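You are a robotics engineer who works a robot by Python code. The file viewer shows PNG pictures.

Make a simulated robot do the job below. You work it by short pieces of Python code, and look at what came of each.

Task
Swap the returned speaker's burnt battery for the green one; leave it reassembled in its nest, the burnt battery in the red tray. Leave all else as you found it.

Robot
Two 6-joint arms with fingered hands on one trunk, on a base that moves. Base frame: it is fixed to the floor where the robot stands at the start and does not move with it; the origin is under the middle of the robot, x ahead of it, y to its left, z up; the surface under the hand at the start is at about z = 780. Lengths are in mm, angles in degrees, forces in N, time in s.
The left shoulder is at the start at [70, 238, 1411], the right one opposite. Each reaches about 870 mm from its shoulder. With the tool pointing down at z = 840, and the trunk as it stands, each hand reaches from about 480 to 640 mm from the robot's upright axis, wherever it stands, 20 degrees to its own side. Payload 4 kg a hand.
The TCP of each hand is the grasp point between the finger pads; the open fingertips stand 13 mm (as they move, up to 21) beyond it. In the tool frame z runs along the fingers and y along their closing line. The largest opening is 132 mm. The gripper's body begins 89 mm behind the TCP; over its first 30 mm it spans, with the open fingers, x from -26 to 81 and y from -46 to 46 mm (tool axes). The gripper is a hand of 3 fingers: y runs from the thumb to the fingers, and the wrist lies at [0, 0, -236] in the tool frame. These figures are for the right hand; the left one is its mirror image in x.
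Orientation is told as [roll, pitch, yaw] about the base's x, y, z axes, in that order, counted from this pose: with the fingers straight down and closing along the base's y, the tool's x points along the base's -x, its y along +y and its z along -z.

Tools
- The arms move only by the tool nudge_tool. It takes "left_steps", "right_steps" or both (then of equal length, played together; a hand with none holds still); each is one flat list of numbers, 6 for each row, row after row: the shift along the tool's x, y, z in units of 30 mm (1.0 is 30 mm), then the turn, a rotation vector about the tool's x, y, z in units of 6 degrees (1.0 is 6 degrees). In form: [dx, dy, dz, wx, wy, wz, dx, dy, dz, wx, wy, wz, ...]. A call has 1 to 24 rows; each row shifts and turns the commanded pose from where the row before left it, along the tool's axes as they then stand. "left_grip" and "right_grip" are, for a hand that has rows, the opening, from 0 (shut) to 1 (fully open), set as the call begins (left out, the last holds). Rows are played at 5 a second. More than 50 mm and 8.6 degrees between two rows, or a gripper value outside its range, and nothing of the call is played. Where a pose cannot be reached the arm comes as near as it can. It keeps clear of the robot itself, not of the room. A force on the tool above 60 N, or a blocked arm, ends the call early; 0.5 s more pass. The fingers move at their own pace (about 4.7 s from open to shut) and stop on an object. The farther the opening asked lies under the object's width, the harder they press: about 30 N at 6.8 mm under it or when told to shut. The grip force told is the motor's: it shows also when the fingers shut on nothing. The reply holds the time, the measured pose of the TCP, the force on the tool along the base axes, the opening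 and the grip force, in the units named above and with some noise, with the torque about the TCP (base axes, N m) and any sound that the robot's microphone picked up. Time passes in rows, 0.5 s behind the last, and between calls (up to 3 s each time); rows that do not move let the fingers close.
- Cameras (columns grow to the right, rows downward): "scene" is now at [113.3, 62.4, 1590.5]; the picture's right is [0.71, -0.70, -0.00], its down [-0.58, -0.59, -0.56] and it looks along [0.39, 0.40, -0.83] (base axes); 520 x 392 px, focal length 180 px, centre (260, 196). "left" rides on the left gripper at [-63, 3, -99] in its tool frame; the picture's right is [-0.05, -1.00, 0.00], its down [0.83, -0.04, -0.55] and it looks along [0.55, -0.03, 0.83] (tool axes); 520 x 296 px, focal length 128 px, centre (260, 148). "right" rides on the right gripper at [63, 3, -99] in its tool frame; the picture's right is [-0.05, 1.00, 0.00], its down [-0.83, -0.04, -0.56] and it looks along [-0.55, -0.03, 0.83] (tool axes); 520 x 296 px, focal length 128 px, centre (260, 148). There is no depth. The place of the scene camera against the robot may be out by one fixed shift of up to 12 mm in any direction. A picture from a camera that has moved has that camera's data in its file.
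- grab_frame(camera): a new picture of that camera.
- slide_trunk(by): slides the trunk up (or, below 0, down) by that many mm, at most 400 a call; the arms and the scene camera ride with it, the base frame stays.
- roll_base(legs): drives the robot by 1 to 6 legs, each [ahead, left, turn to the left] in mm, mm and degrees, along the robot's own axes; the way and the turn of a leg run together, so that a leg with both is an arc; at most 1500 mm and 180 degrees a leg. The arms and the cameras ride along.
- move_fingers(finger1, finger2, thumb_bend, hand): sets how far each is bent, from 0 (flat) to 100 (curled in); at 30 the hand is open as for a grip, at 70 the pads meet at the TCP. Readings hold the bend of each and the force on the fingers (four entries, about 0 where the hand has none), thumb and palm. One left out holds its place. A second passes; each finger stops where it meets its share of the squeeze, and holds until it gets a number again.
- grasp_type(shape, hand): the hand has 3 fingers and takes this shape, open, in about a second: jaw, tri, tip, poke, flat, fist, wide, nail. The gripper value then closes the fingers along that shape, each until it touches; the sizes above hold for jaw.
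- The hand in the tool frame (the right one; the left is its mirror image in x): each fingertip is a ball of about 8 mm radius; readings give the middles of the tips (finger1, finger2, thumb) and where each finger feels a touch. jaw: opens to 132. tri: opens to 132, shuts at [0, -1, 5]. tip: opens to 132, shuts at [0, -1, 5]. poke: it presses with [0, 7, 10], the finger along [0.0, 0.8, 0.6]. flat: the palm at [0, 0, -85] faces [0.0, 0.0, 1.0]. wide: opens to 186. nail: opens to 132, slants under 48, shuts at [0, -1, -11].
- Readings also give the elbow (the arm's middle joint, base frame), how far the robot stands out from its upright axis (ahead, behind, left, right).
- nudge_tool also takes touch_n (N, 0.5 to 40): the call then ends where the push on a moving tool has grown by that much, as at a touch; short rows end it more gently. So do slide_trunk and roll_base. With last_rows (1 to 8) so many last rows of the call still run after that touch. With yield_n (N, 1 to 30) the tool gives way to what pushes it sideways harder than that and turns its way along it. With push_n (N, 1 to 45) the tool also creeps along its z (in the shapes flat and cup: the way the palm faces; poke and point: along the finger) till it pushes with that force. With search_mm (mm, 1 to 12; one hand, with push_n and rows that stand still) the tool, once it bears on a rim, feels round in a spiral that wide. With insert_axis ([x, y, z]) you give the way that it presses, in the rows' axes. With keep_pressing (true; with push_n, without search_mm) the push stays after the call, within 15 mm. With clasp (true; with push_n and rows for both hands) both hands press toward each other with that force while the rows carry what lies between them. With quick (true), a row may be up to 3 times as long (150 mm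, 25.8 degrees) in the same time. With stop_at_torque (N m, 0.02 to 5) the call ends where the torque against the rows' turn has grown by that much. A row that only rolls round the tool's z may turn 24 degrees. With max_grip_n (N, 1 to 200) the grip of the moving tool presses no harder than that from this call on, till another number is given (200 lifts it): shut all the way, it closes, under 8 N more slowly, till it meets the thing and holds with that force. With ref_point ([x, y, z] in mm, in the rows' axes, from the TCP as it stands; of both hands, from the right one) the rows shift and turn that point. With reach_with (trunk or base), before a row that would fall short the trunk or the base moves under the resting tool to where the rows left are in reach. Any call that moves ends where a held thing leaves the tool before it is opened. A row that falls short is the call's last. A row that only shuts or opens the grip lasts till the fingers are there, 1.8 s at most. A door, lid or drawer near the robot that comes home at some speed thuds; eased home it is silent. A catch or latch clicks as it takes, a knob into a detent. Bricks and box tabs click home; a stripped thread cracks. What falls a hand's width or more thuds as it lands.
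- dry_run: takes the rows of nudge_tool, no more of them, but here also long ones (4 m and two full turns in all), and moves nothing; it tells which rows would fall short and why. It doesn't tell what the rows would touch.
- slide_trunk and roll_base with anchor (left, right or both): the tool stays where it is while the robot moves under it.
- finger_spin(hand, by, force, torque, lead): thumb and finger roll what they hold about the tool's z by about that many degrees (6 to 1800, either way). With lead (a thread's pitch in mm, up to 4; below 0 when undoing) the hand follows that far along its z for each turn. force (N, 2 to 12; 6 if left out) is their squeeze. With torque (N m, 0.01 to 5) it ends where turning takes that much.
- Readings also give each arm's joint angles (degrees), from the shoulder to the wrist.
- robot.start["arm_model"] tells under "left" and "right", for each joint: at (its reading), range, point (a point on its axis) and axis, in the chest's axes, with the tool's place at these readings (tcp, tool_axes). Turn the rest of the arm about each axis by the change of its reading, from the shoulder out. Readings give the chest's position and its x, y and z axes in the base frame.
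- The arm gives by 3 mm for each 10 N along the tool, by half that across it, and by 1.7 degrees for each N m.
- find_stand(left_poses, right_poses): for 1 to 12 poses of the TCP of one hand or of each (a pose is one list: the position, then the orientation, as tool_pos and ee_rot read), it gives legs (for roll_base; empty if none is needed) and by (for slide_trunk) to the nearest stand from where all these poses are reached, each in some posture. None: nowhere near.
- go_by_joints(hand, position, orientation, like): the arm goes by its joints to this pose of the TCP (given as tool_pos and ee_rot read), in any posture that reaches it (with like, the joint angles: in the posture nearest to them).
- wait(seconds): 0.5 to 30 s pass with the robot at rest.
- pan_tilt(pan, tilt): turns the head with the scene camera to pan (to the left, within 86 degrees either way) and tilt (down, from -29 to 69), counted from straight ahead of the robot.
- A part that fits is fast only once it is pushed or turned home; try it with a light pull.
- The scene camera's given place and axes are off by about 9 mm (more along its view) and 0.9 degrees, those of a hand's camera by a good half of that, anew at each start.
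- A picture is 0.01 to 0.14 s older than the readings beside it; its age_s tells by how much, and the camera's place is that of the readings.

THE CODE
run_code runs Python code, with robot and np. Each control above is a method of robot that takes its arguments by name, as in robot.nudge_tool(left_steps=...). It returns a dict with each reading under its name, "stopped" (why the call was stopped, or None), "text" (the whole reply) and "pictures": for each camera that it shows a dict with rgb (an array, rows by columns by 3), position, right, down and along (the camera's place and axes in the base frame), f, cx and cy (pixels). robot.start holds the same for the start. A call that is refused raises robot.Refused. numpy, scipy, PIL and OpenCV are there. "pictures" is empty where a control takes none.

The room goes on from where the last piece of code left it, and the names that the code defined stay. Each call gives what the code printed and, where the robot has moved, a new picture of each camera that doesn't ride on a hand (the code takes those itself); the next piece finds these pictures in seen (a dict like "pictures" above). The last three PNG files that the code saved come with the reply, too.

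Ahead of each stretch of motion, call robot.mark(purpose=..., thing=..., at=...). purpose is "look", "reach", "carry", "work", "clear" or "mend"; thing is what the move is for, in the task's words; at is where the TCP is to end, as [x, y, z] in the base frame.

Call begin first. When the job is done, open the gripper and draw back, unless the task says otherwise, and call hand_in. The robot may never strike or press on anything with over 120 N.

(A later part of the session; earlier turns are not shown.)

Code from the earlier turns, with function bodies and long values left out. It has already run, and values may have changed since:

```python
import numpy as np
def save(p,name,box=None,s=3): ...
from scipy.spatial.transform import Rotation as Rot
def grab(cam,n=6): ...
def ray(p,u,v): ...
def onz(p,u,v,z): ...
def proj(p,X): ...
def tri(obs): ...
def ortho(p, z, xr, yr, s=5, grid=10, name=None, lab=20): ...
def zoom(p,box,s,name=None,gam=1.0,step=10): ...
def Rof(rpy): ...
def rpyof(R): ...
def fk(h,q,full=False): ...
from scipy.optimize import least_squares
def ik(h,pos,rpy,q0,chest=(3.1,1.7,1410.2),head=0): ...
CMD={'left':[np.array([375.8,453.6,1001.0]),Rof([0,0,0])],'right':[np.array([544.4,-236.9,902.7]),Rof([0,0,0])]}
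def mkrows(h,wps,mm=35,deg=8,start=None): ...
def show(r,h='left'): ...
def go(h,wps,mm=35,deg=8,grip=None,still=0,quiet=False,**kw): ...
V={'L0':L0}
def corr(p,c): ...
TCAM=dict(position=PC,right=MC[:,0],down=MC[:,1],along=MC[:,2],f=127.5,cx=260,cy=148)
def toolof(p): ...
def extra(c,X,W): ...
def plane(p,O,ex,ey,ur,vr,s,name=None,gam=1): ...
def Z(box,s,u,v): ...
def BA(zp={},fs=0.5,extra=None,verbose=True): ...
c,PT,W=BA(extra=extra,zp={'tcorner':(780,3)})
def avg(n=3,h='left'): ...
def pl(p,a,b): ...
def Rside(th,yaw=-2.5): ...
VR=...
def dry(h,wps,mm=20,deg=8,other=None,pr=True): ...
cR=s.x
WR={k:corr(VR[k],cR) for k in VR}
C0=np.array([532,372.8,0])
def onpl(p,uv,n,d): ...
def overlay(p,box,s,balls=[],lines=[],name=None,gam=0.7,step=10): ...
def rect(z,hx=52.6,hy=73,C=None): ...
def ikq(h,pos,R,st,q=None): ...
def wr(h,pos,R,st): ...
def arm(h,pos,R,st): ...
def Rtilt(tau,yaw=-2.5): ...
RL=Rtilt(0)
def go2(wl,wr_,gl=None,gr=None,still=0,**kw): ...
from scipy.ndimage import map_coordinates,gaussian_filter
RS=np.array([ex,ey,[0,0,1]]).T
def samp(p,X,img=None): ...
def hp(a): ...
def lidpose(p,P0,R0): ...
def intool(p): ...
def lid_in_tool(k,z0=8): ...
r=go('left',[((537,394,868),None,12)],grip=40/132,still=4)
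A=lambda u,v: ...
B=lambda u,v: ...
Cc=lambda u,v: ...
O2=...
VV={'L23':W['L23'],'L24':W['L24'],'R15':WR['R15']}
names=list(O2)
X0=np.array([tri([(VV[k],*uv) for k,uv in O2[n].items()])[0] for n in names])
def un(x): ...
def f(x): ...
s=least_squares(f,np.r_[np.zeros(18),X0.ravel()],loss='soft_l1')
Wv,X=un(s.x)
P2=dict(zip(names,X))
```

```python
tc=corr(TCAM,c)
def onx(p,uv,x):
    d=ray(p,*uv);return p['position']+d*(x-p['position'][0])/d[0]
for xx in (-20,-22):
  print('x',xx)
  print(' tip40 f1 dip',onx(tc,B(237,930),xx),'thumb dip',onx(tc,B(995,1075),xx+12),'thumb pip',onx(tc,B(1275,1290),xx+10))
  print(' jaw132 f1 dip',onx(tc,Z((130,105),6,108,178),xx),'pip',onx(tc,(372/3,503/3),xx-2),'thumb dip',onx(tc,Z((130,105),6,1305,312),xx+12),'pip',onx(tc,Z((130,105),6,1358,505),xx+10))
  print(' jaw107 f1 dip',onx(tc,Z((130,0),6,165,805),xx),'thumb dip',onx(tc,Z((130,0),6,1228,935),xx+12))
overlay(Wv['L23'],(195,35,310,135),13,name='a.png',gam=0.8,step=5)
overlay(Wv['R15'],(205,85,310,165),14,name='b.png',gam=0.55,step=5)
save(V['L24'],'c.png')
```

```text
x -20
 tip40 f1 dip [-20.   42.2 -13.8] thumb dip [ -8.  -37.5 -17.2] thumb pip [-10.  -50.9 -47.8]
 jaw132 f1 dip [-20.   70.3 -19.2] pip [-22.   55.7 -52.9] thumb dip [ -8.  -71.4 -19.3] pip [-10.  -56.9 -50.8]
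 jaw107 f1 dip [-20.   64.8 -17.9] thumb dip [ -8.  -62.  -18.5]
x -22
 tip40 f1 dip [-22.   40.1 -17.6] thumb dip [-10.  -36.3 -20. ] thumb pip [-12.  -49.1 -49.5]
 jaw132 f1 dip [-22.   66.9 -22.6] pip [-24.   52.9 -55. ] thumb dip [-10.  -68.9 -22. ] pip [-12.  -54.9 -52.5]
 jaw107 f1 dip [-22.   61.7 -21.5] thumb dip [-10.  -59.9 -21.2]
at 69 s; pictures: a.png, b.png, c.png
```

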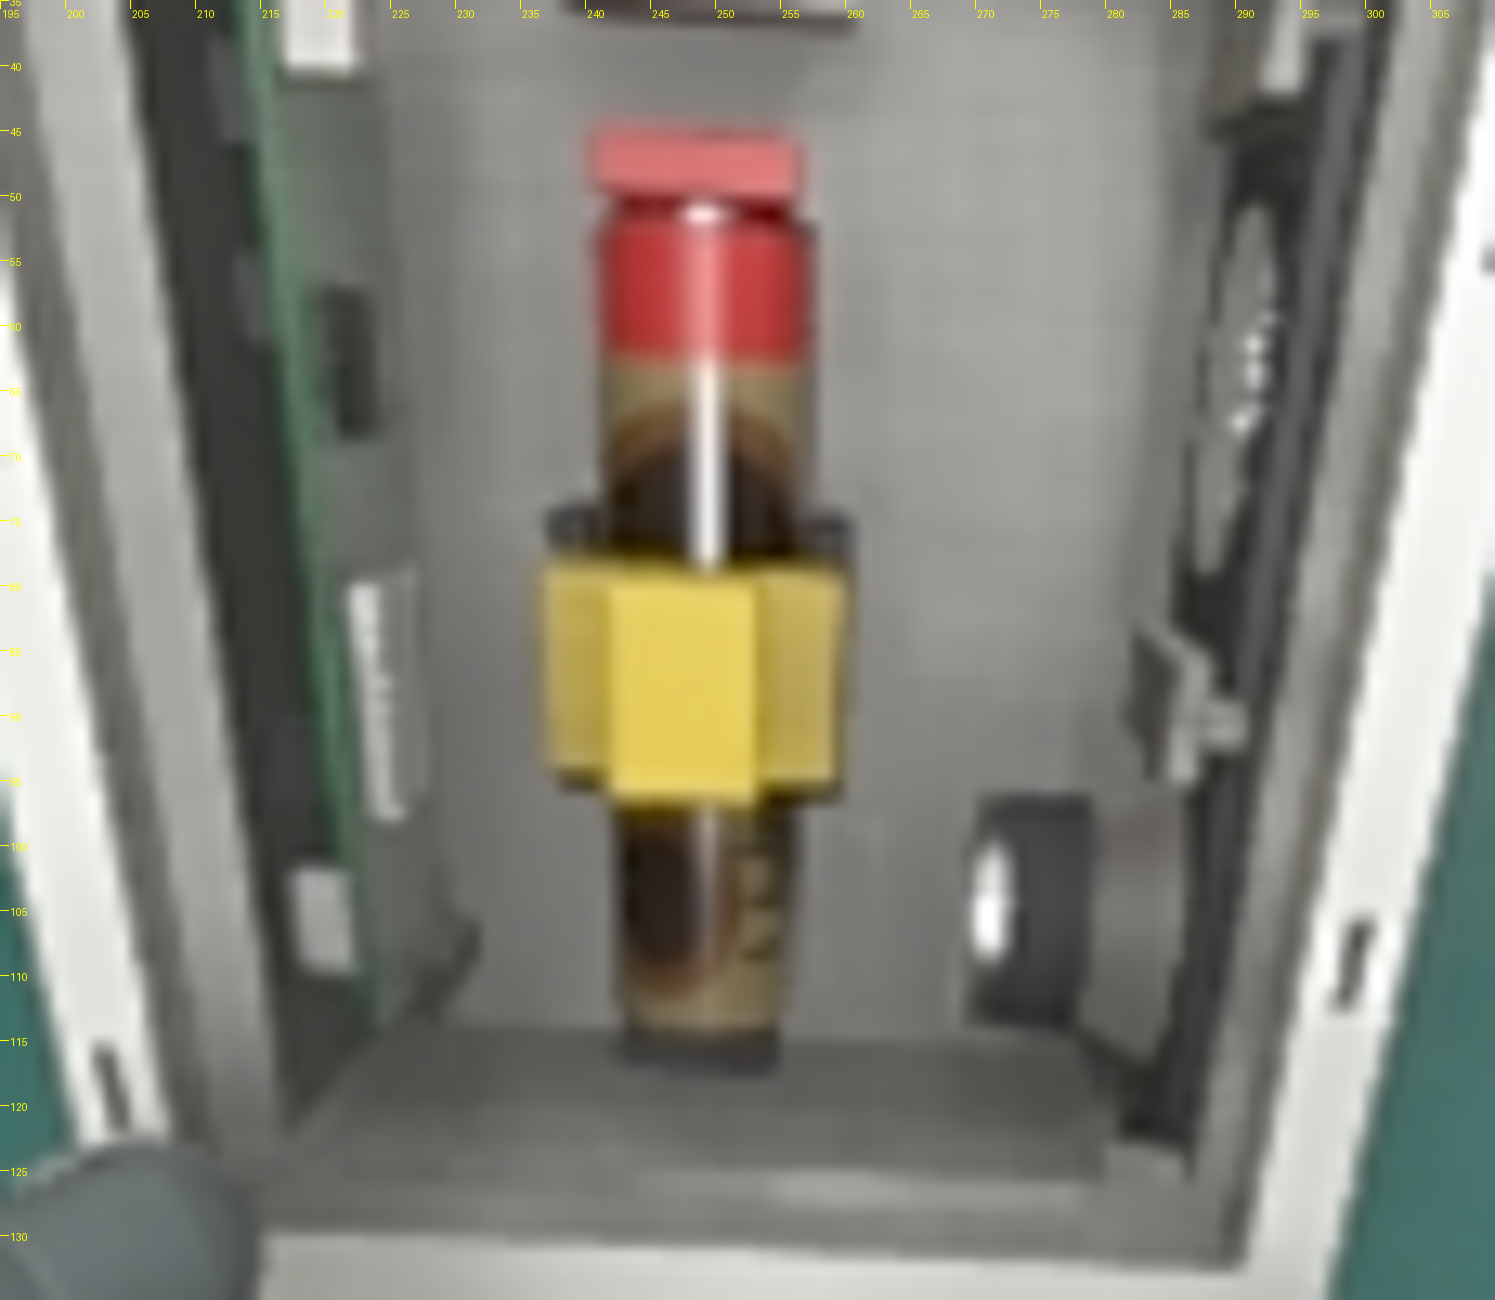

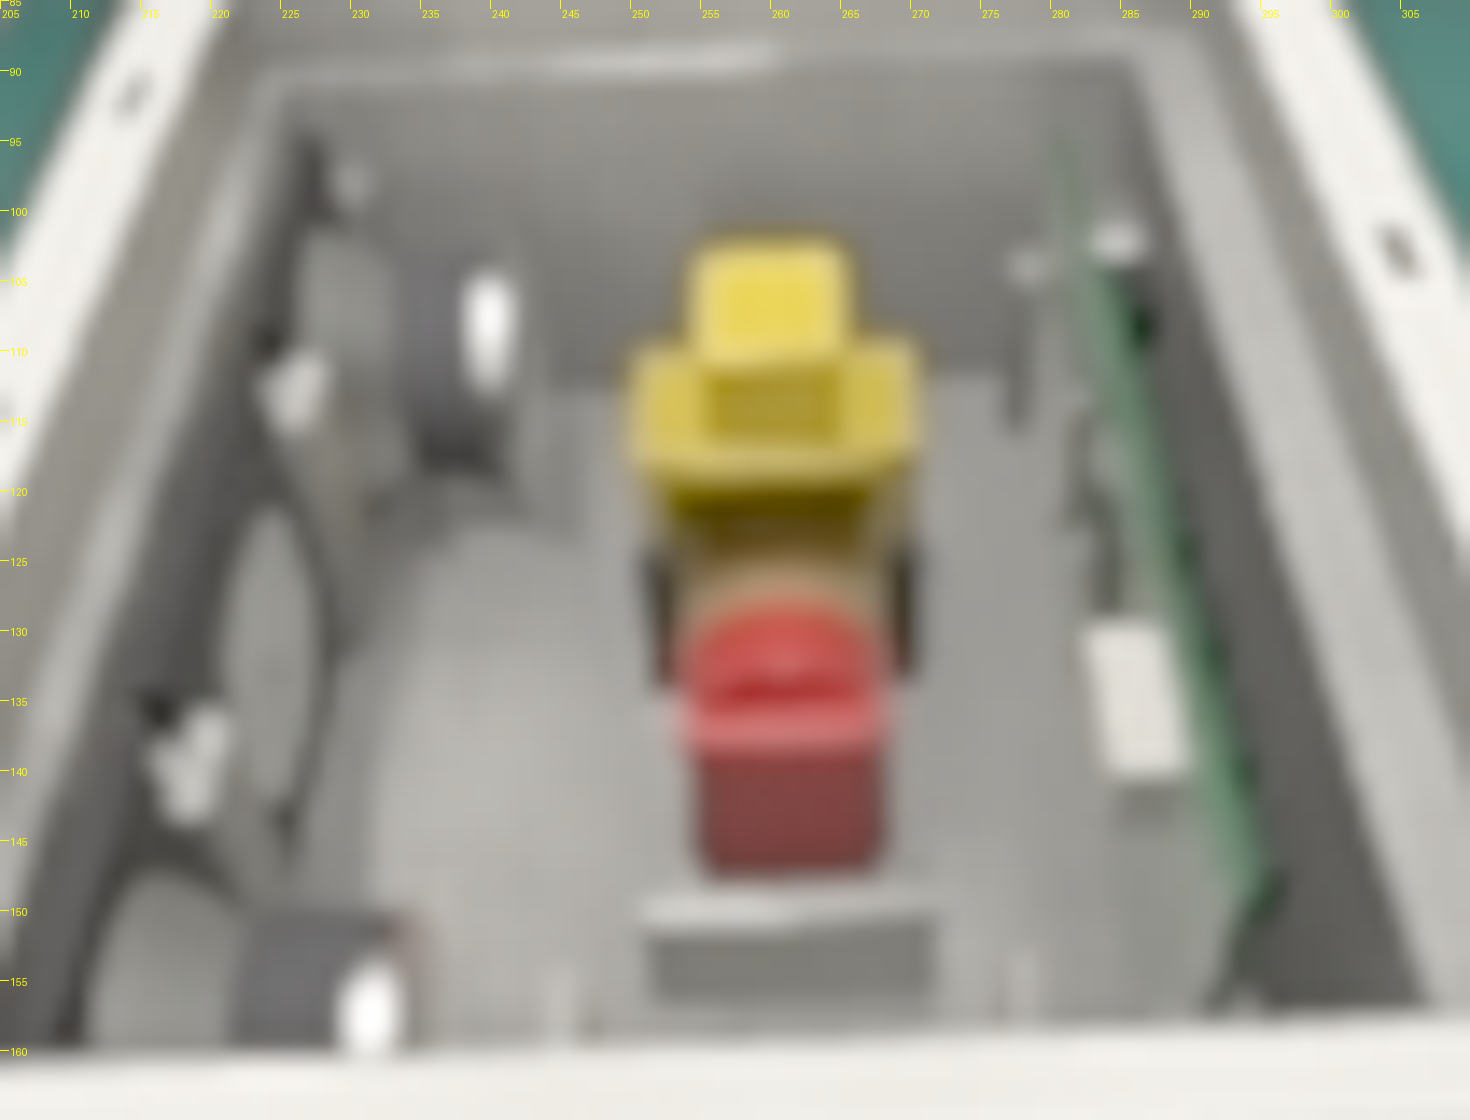

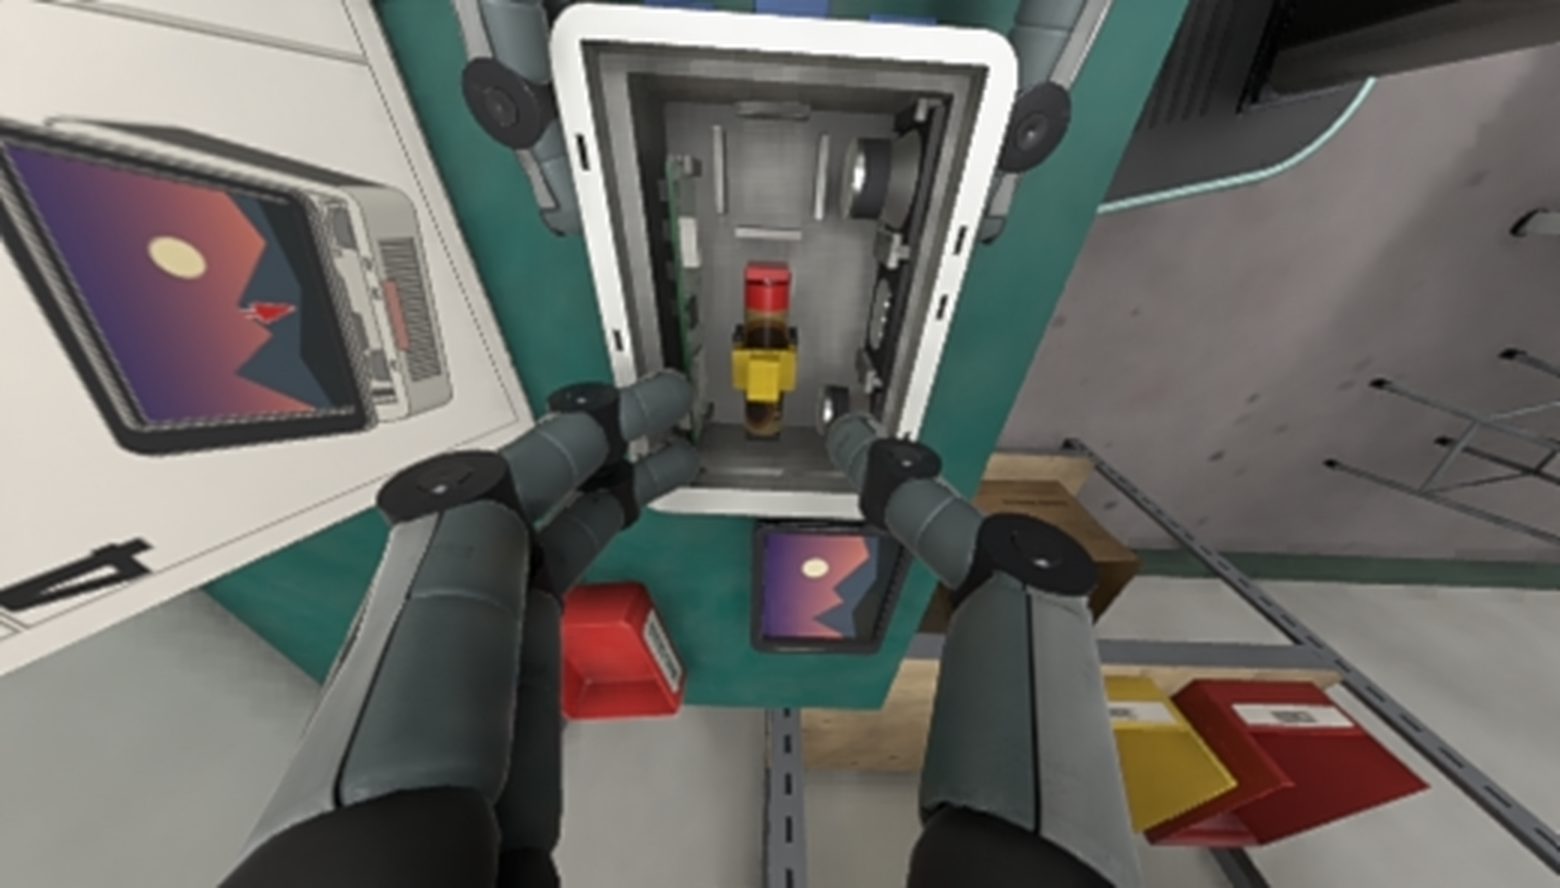

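```python
def loc(x,y,z): return C0+RS@np.array([x,y,z])
print(toolof(V['L24'])[0],rpyof(toolof(V['L24'])[1]),toolof(V['L23'])[0])
CMD['left']=[np.array([536.3,394.2,868.5]),Rof([0.1,-0.3,-92.55])]
robot.mark(purpose='reach',thing="yellow battery clip",at=[537,390.4,838])
r=go('left',[((537.0,390.5,852),None,6)],grip=20/132,still=4)
V['L25']=grab('left',10);VR['R17']=grab('right',8)
print(toolof(V['L25'])[0],rpyof(toolof(V['L25'])[1]))
def box(x0,x1,y0,y1,z): return [loc(x0,y0,z),loc(x1,y0,z),loc(x1,y1,z),loc(x0,y1,z),loc(x0,y0,z)]
def balls(r,P=None,R=None,rad=7):
    P=np.array(r['left_tool_pos']) if P is None else P;R=Rof(r['left_ee_rot']) if R is None else R
    return [(P+R@np.array(t),rad) for t in r['left_fingertips']]
overlay(corr(V['L25'],c),(190,70,320,180),11,balls(r,*toolof(V['L25'])),[box(-2.4,9.6,9.8,25.8,835),box(-9,16,9.8,25.8,825.5)],'a.png',step=5)
q=dict(Wv['R15']);q['rgb']=VR['R17']['rgb']
overlay(q,(205,50,310,150),12,balls(r),[box(-2.4,9.6,9.8,25.8,835)],'b.png',gam=0.55,step=5)
```

```text
[535.8 395.1 870.2] [  0.2  -0.3 -92.5] [529.5 432.4 881.2]
t 70.5 stop None
   tool_pos=[536.5, 390.6, 851.1] ee_rot=[0.1, -0.3, -92.6] contact_force=[0.2, -0.8, -0.3] torque=[0.01, 0.03, 0.01] finger_gap=20.6 grip_force=0.1 finger forces=[0.0, 0.0, 0.0, 0.1, 0.0, 0.0] fingertips=[[-12.3, 17.6, 5.0], [12.1, 18.0, 4.1], [-0.3, -17.4, 4.1]] joint angles=[43.1, -11.4, 0.0, 60.7, -8.3, -104.1, -8.5]
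   > left_mean force: [-0.13, 0.12, -0.09]
   > right_mean force: [-1.91, 0.51, 2.34]
   > right_touch: [[12.3, 54.9, 5.9], [-12.8, 55.0, 6.1], [-0.2, -52.8, 4.0]]
   > left joints allow a turn about the tool's z of: [160.0, -180.0]
[537.1 389.5 852.1] [  0.3  -0.4 -92.4]
at 71 s; pictures: scene, a.png, b.png
```

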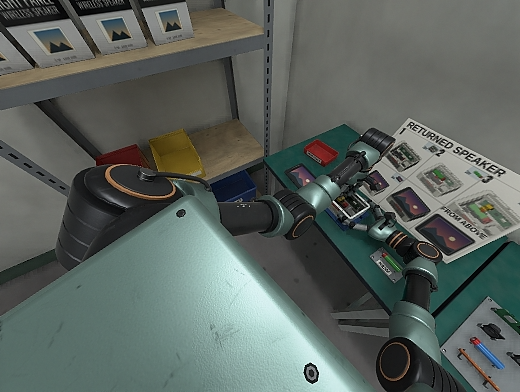

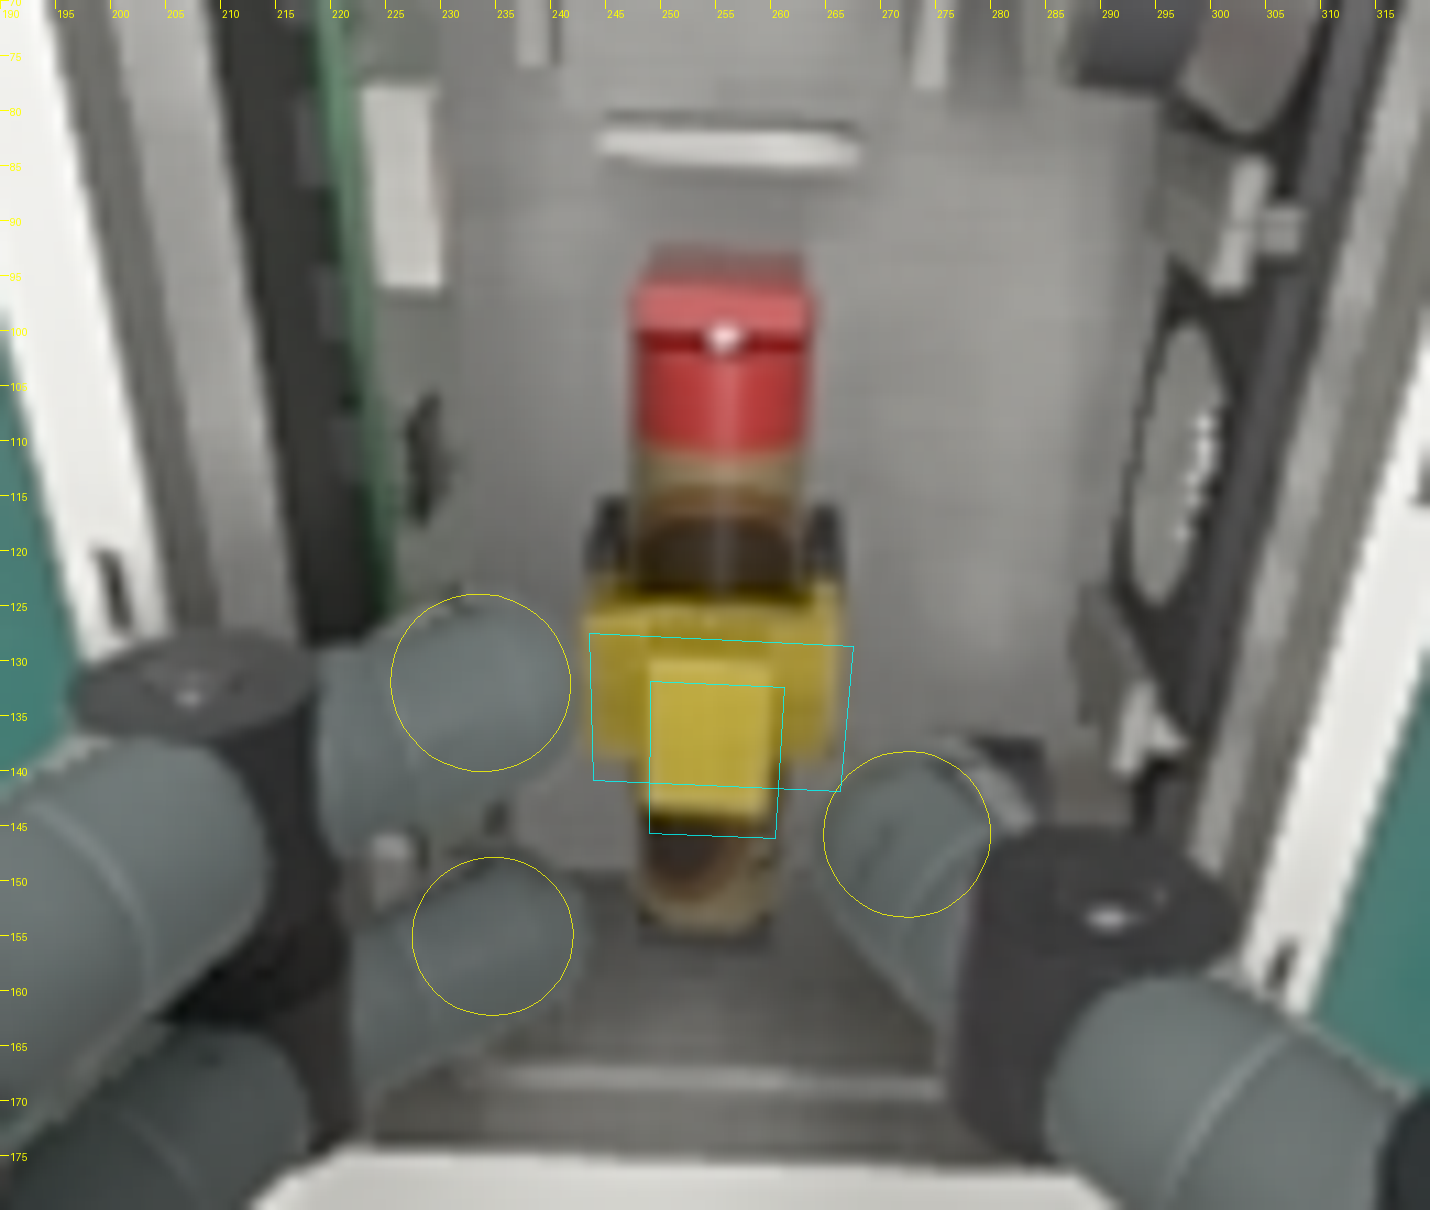

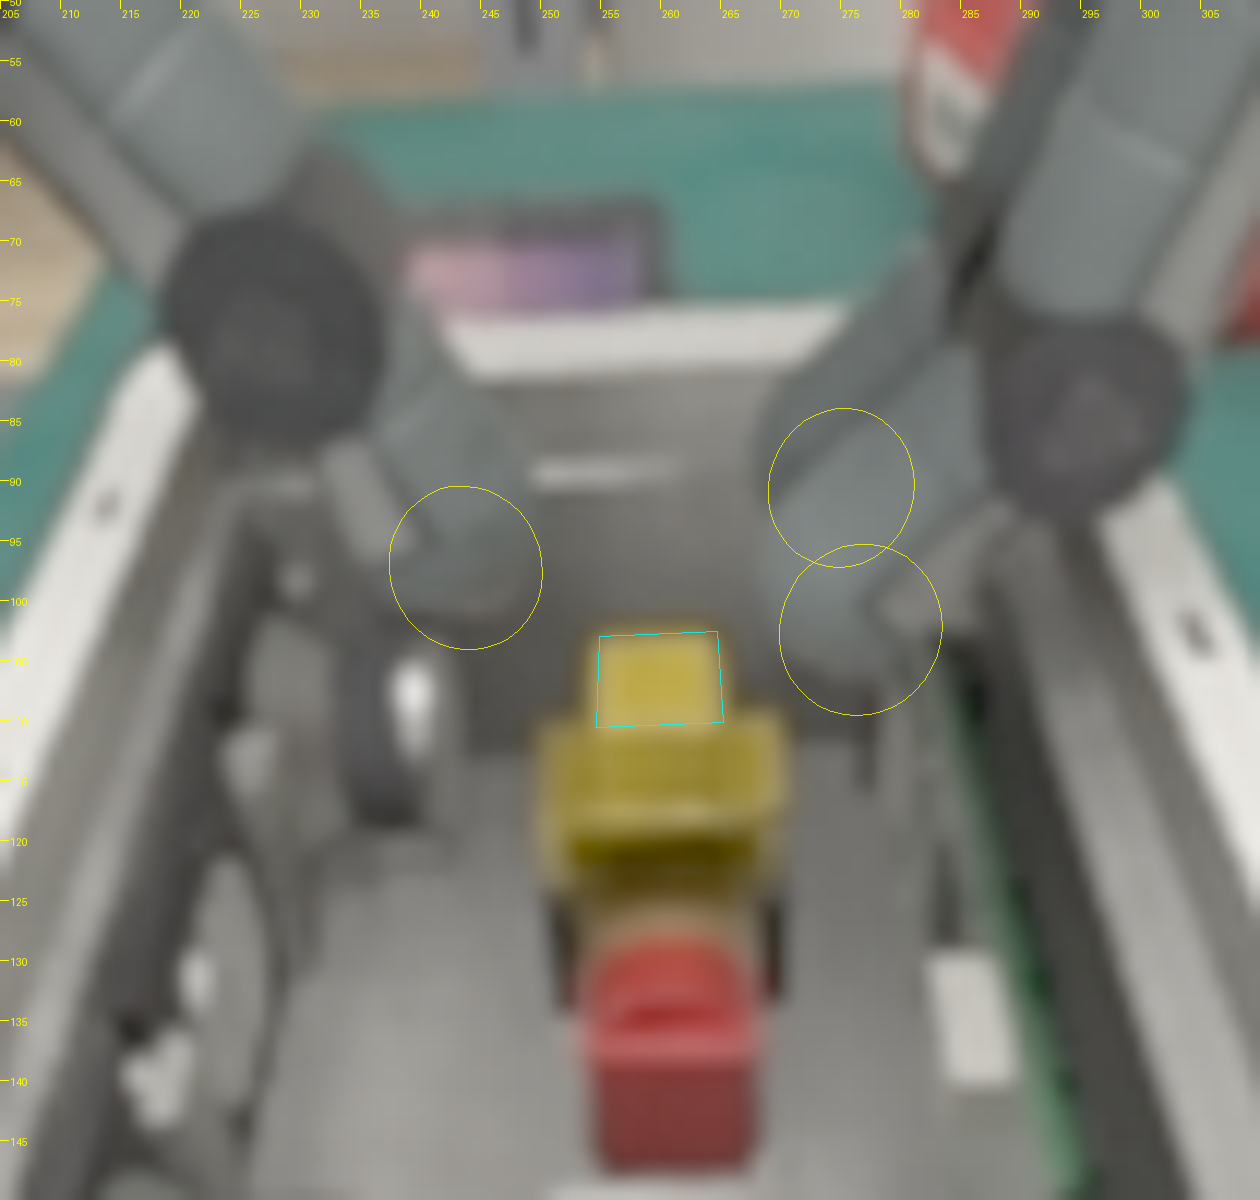

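```python
zr=847.5
hx,hy=np.meshgrid(np.arange(-59,59,0.7),np.arange(-78,0,0.7))
HM=((np.abs(hx)>41)|(hy<-62))
HP=np.stack([hx[HM],hy[HM],0*hx[HM]+zr],1)
def white(p):
    g=p['rgb'].min(2).astype(float);top=np.percentile(g[:150,170:350],96)
    return gaussian_filter(np.clip((g/top-0.62)/0.3,0,1),0.9)
def s1(p,X,img):
    uv=proj(p,X)-0.5;return map_coordinates(img,[uv[:,1],uv[:,0]],order=1,mode='nearest'),uv
HW=HP@RS.T+C0
HREF,uv_=s1(Wv['L24'],HW,white(V['L24']));HOK=uv_[:,1]>1
def camat(P,R,rgb=None):
    t=corr(TCAM,c);q=dict(t);q['position']=P+R@t['position']
    for k in ('right','down','along'): q[k]=R@t[k]
    q['rgb']=rgb;return q
def handpose(k,rs=0.15):
    P0,R0=toolof(V[k]);U,_,Vt=np.linalg.svd(R0);R0=U@Vt;img=white(V[k])
    m=HOK&(s1(camat(P0,R0),HW,img)[1][:,1]>4)
    def g(x): return P0+x[:3],Rot.from_rotvec(np.radians(x[3:])).as_matrix()@R0
    def f(x): return np.r_[(s1(camat(*g(x)),HW[m],img)[0]-HREF[m]),x[3:]/rs*0.2]
    s=least_squares(f,np.zeros(6),jac=lambda x:np.stack([(f(x+0.1*e)-f(x-0.1*e))/0.2 for e in np.eye(6)],1),loss='soft_l1',f_scale=0.2,max_nfev=30)
    P,R=g(s.x);print(k,'TCP',np.round(P,2).tolist(),'local',np.round(RS.T@(P-C0),2).tolist(),np.round(rpyof(R),2).tolist(),'rms',np.sqrt(np.mean(s.fun**2)).round(3),m.sum());return P,R
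for k in ('L23','L24','L25'): Ph,Rh=handpose(k)
overlay(camat(Ph,Rh,V['L25']['rgb']),(190,70,320,180),11,balls(r,Ph,Rh),[box(-2.4,9.6,9.8,25.8,835),box(-9,16,9.8,25.8,825.5),box(-4.3,11.8,-18.3,-14.5,818.5)],'a.png',step=5)
```

```text
L23 TCP [529.44, 432.41, 881.53] local [-5.16, 59.44, 881.53] [0.23, -0.29, -92.68] rms 0.053 2817
L24 TCP [536.06, 394.94, 870.0] local [3.09, 22.3, 870.0] [0.24, -0.32, -92.53] rms 0.0 7058
L25 TCP [536.44, 391.7, 853.21] local [3.61, 19.08, 853.21] [0.24, -0.36, -92.49] rms 0.042 7251
at 71 s; pictures: a.png
```

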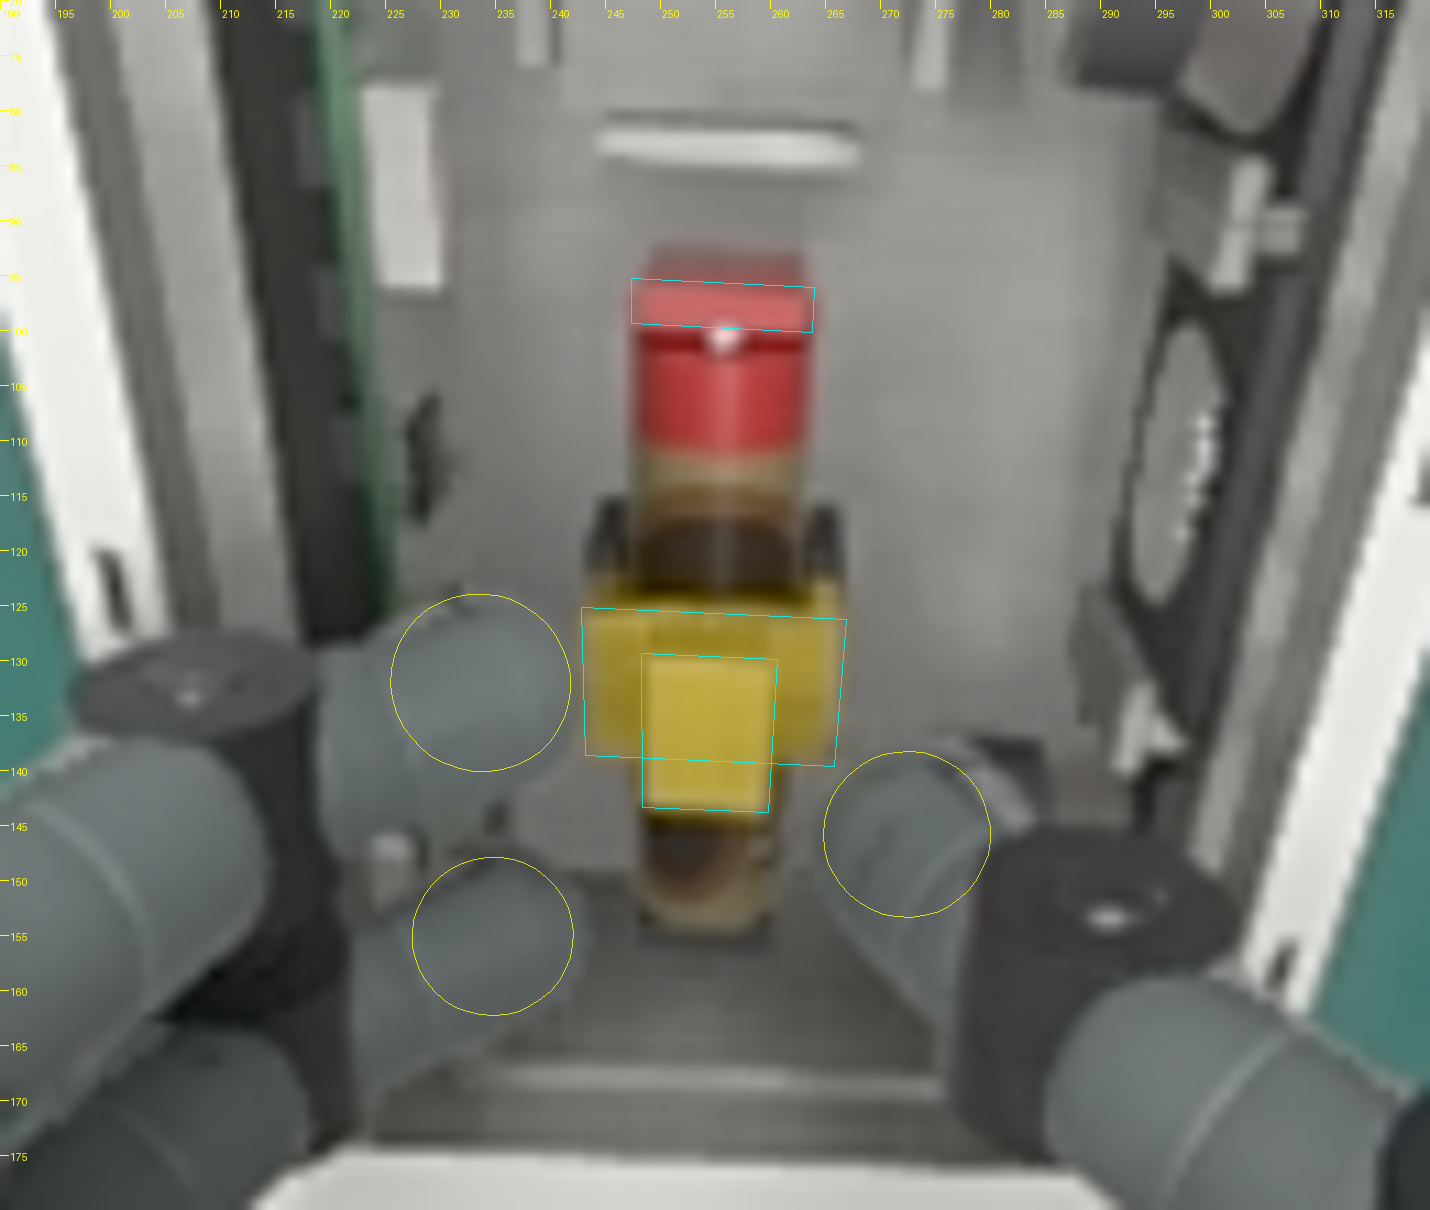

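```python
CMD['left'][0]=Ph.copy()
r=go('left',[(loc(3.4,17.8,837.0),Rof([0,-0.1,-92.5]),3.5)],touch_n=3)
V['L26']=grab('left',6);handpose('L26')
if not r['stopped']:
    r=go('left',[],still=6,grip=0.0,max_grip_n=16)
V['L27']=grab('left',10);VR['R18']=grab('right',8);Ph,Rh=handpose('L27')
overlay(camat(Ph,Rh,V['L27']['rgb']),(190,70,320,180),11,balls(r,Ph,Rh),[box(-2.4,9.6,9.8,25.8,835),box(-9,16,9.8,25.8,825.5)],'a.png',step=5)
zoom(VR['R18'],(205,50,310,150),12,'b.png',gam=0.55,step=5)
```

```text
t 71.9 stop None
   tool_pos=[538.5, 388.4, 836.3] ee_rot=[0.1, -0.3, -92.6] contact_force=[0.3, -0.2, -0.6] torque=[0.02, -0.05, 0.04] finger_gap=20.9 grip_force=0.1 finger forces=[0.0, 0.0, 0.1, 0.1, 0.0, 0.0] fingertips=[[-12.3, 17.6, 5.0], [12.1, 18.0, 4.1], [0.3, -18.6, 3.9]] joint angles=[42.7, -11.4, 0.0, 58.6, -8.3, -101.5, -8.2]
   > right_touch: [[12.1, 54.7, 6.3], [-11.5, 54.8, 5.9], [-0.2, -53.0, 3.7]]
   > left joints allow a turn about the tool's z of: [160.0, -180.0]
L26 TCP [536.77, 389.76, 837.64] local [4.03, 17.15, 837.64] [0.26, -0.34, -92.48] rms 0.054 6121
t 74.2 stop None
   tool_pos=[536.2, 388.7, 835.3] ee_rot=[0.1, -0.4, -92.8] contact_force=[-2.7, 0.5, 1.7] torque=[0.0, 0.02, -0.11] finger_gap=5.1 grip_force=16.2 finger forces=[1.5, 9.4, 0.1, 0.1, 10.7, 0.0] fingertips=[[-11.9, 1.0, 1.9], [12.2, 11.7, 5.1], [-0.4, -9.9, 3.0]] joint angles=[42.6, -11.4, 0.0, 58.7, -8.3, -101.6, -8.4]
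   > left_mean force: [-0.97, -0.17, 0.58]
   > left_touch: [[-5.6, 0.2, 5.8], [11.6, 7.4, 7.3], [0.7, -4.6, 6.2]]
   > right_mean force: [-1.41, 0.38, 2.34]
   > right_touch: [[12.0, 55.2, 5.6], [-11.9, 55.0, 6.2], [-0.2, -52.3, 4.5]]
   > left joints allow a turn about the tool's z of: [160.0, -180.0]
L27 TCP [535.81, 389.84, 837.99] local [3.07, 17.19, 837.99] [0.11, -0.34, -92.5] rms 0.048 6632
at 74 s; pictures: scene, a.png, b.png
```

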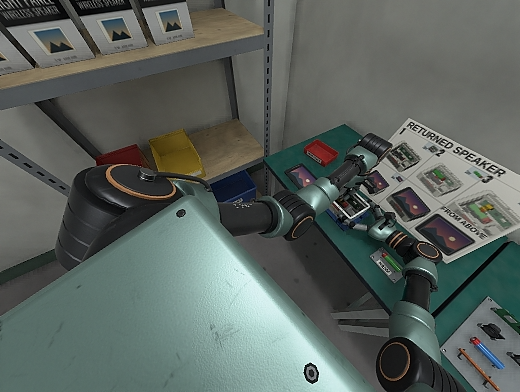

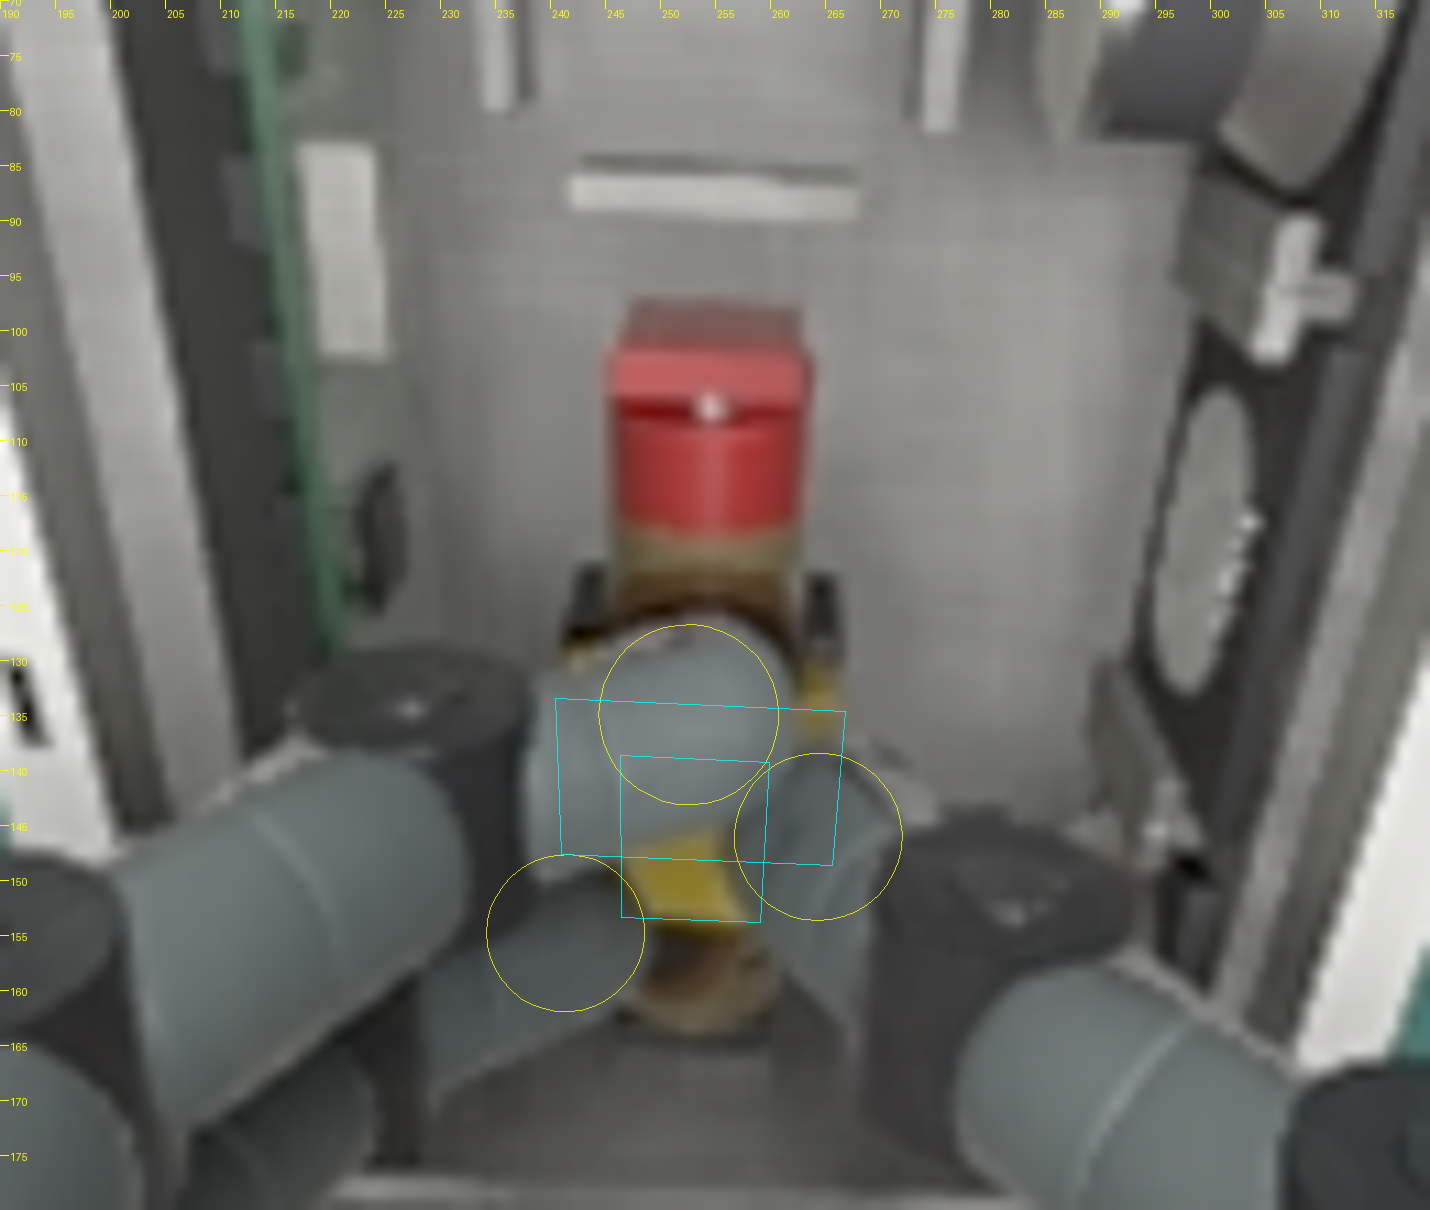

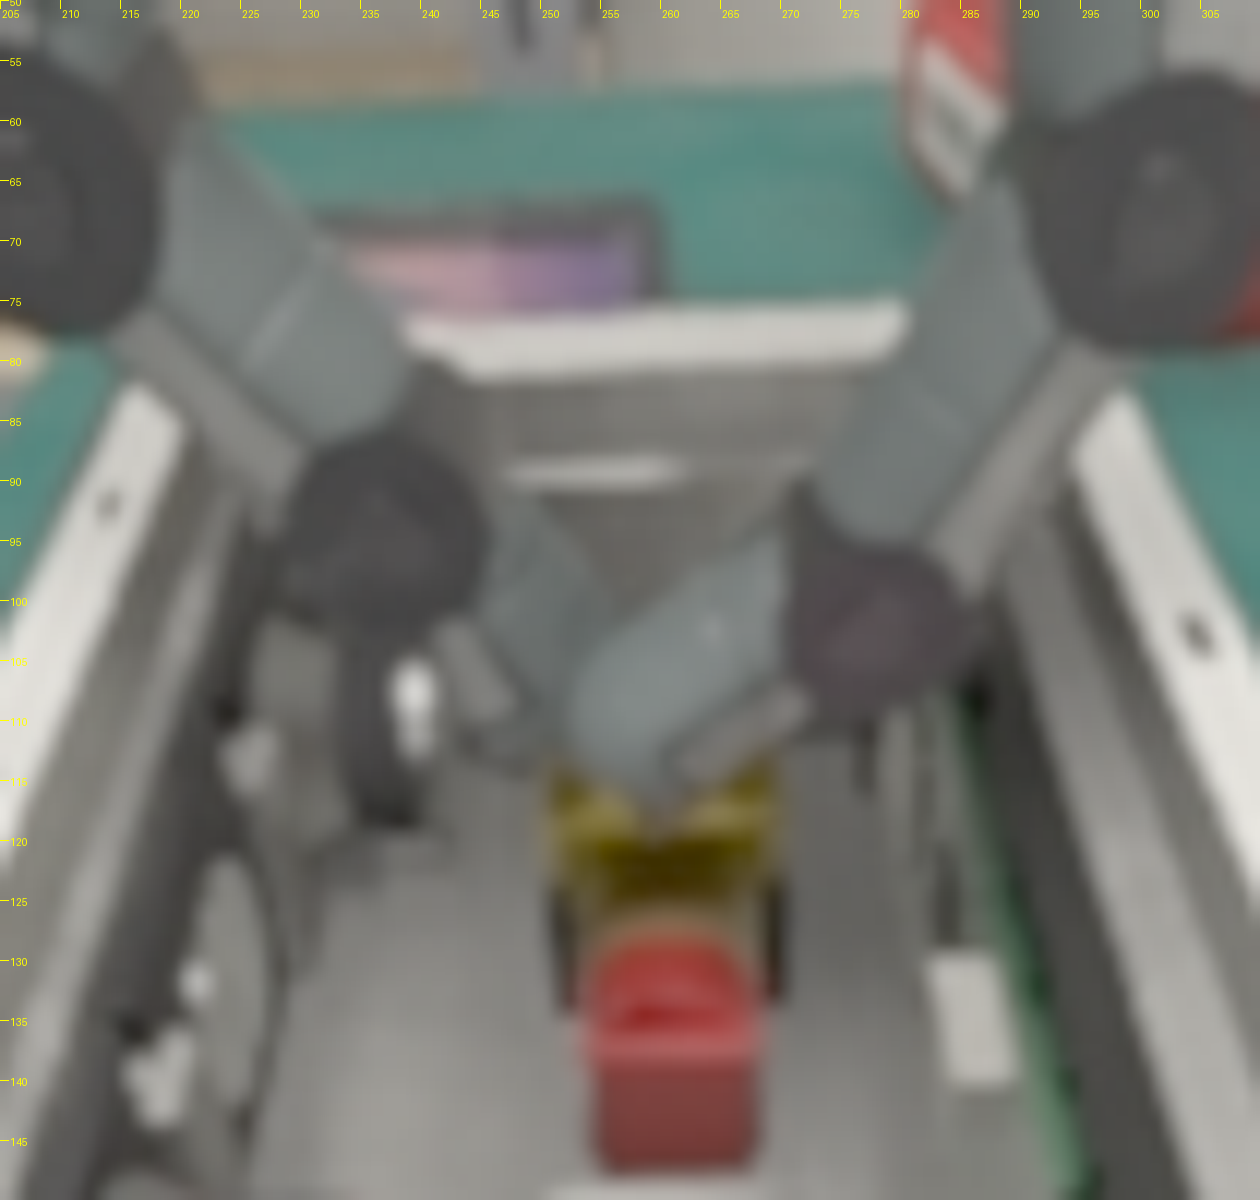

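```python
robot.mark(purpose='mend',thing="yellow battery clip",at=[537,392.5,833])
r=go('left',[],still=4,grip=17/132)
print(r['left_fingertips'])
P=CMD['left'][0]+RS@np.array([0.3,2.5,0])
r=go('left',[(P,None,3),(P-[0,0,6],None,1.0)],touch_n=2)
V['L28']=grab('left',10);VR['R19']=grab('right',8);Ph,Rh=handpose('L28')
overlay(camat(Ph,Rh,V['L28']['rgb']),(190,70,320,180),11,balls(r,Ph,Rh),[box(-2.4,9.6,9.8,25.8,835),box(-9,16,9.8,25.8,825.5)],'a.png',step=5)
zoom(VR['R19'],(205,50,310,150),12,'b.png',gam=0.55,step=5)
```

```text
t 76.2 stop None
   tool_pos=[537.5, 387.7, 835.8] ee_rot=[0.1, -0.3, -92.5] contact_force=[-0.4, -0.4, 1.1] torque=[-0.02, 0.0, -0.01] finger_gap=14.7 grip_force=0.0 finger forces=[0.6, 0.0, 0.1, 0.1, 0.0, 0.1] fingertips=[[-11.2, 8.0, 2.9], [12.6, 16.6, 5.3], [-0.1, -16.1, 3.8]] joint angles=[42.7, -11.4, 0.0, 58.7, -8.3, -101.5, -8.2]
   > left_mean force: [-0.91, -0.31, 0.76]
   > left_touch: [[-4.6, 6.2, 5.7], -, -]
   > right_mean force: [-1.39, 0.57, 2.07]
   > right_touch: [[12.1, 55.4, 5.2], [-11.7, 55.4, 6.0], [0.3, -53.1, 3.8]]
   > left joints allow a turn about the tool's z of: [160.0, -180.0]
[[-11.2, 8.0, 2.9], [12.6, 16.6, 5.3], [-0.1, -16.1, 3.8]]
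t 77.2 stop stopped in row 3 (left hand): the force on the tool changed by as much as was asked; the commanded pose now lies on the row's line, as far along as the tool got
   tool_pos=[538.0, 390.5, 837.3] ee_rot=[0.1, -0.3, -92.5] contact_force=[0.0, 0.5, 0.2] torque=[0.03, 0.0, -0.01] finger_gap=14.7 grip_force=0.1 finger forces=[0.1, 0.1, 0.0, 0.0, 0.0, 0.0] fingertips=[[-11.8, 7.2, 2.0], [12.6, 16.6, 5.3], [-0.1, -16.1, 3.8]] joint angles=[42.8, -11.2, 0.0, 58.5, -8.1, -101.5, -8.3]
   > right_touch: [[12.3, 54.5, 5.9], [-11.8, 54.8, 6.1], [0.2, -53.1, 3.6]]
   > left joints allow a turn about the tool's z of: [160.0, -180.0]
   > heard: pop
   > stopped in row 3 (left hand): the force on the tool changed by as much as was asked; the commanded pose now lies on the row's line, as far along as the tool got
L28 TCP [537.31, 391.71, 838.36] local [4.48, 19.12, 838.36] [0.1, -0.31, -92.5] rms 0.041 5939
at 77 s; pictures: scene, a.png, b.png
```

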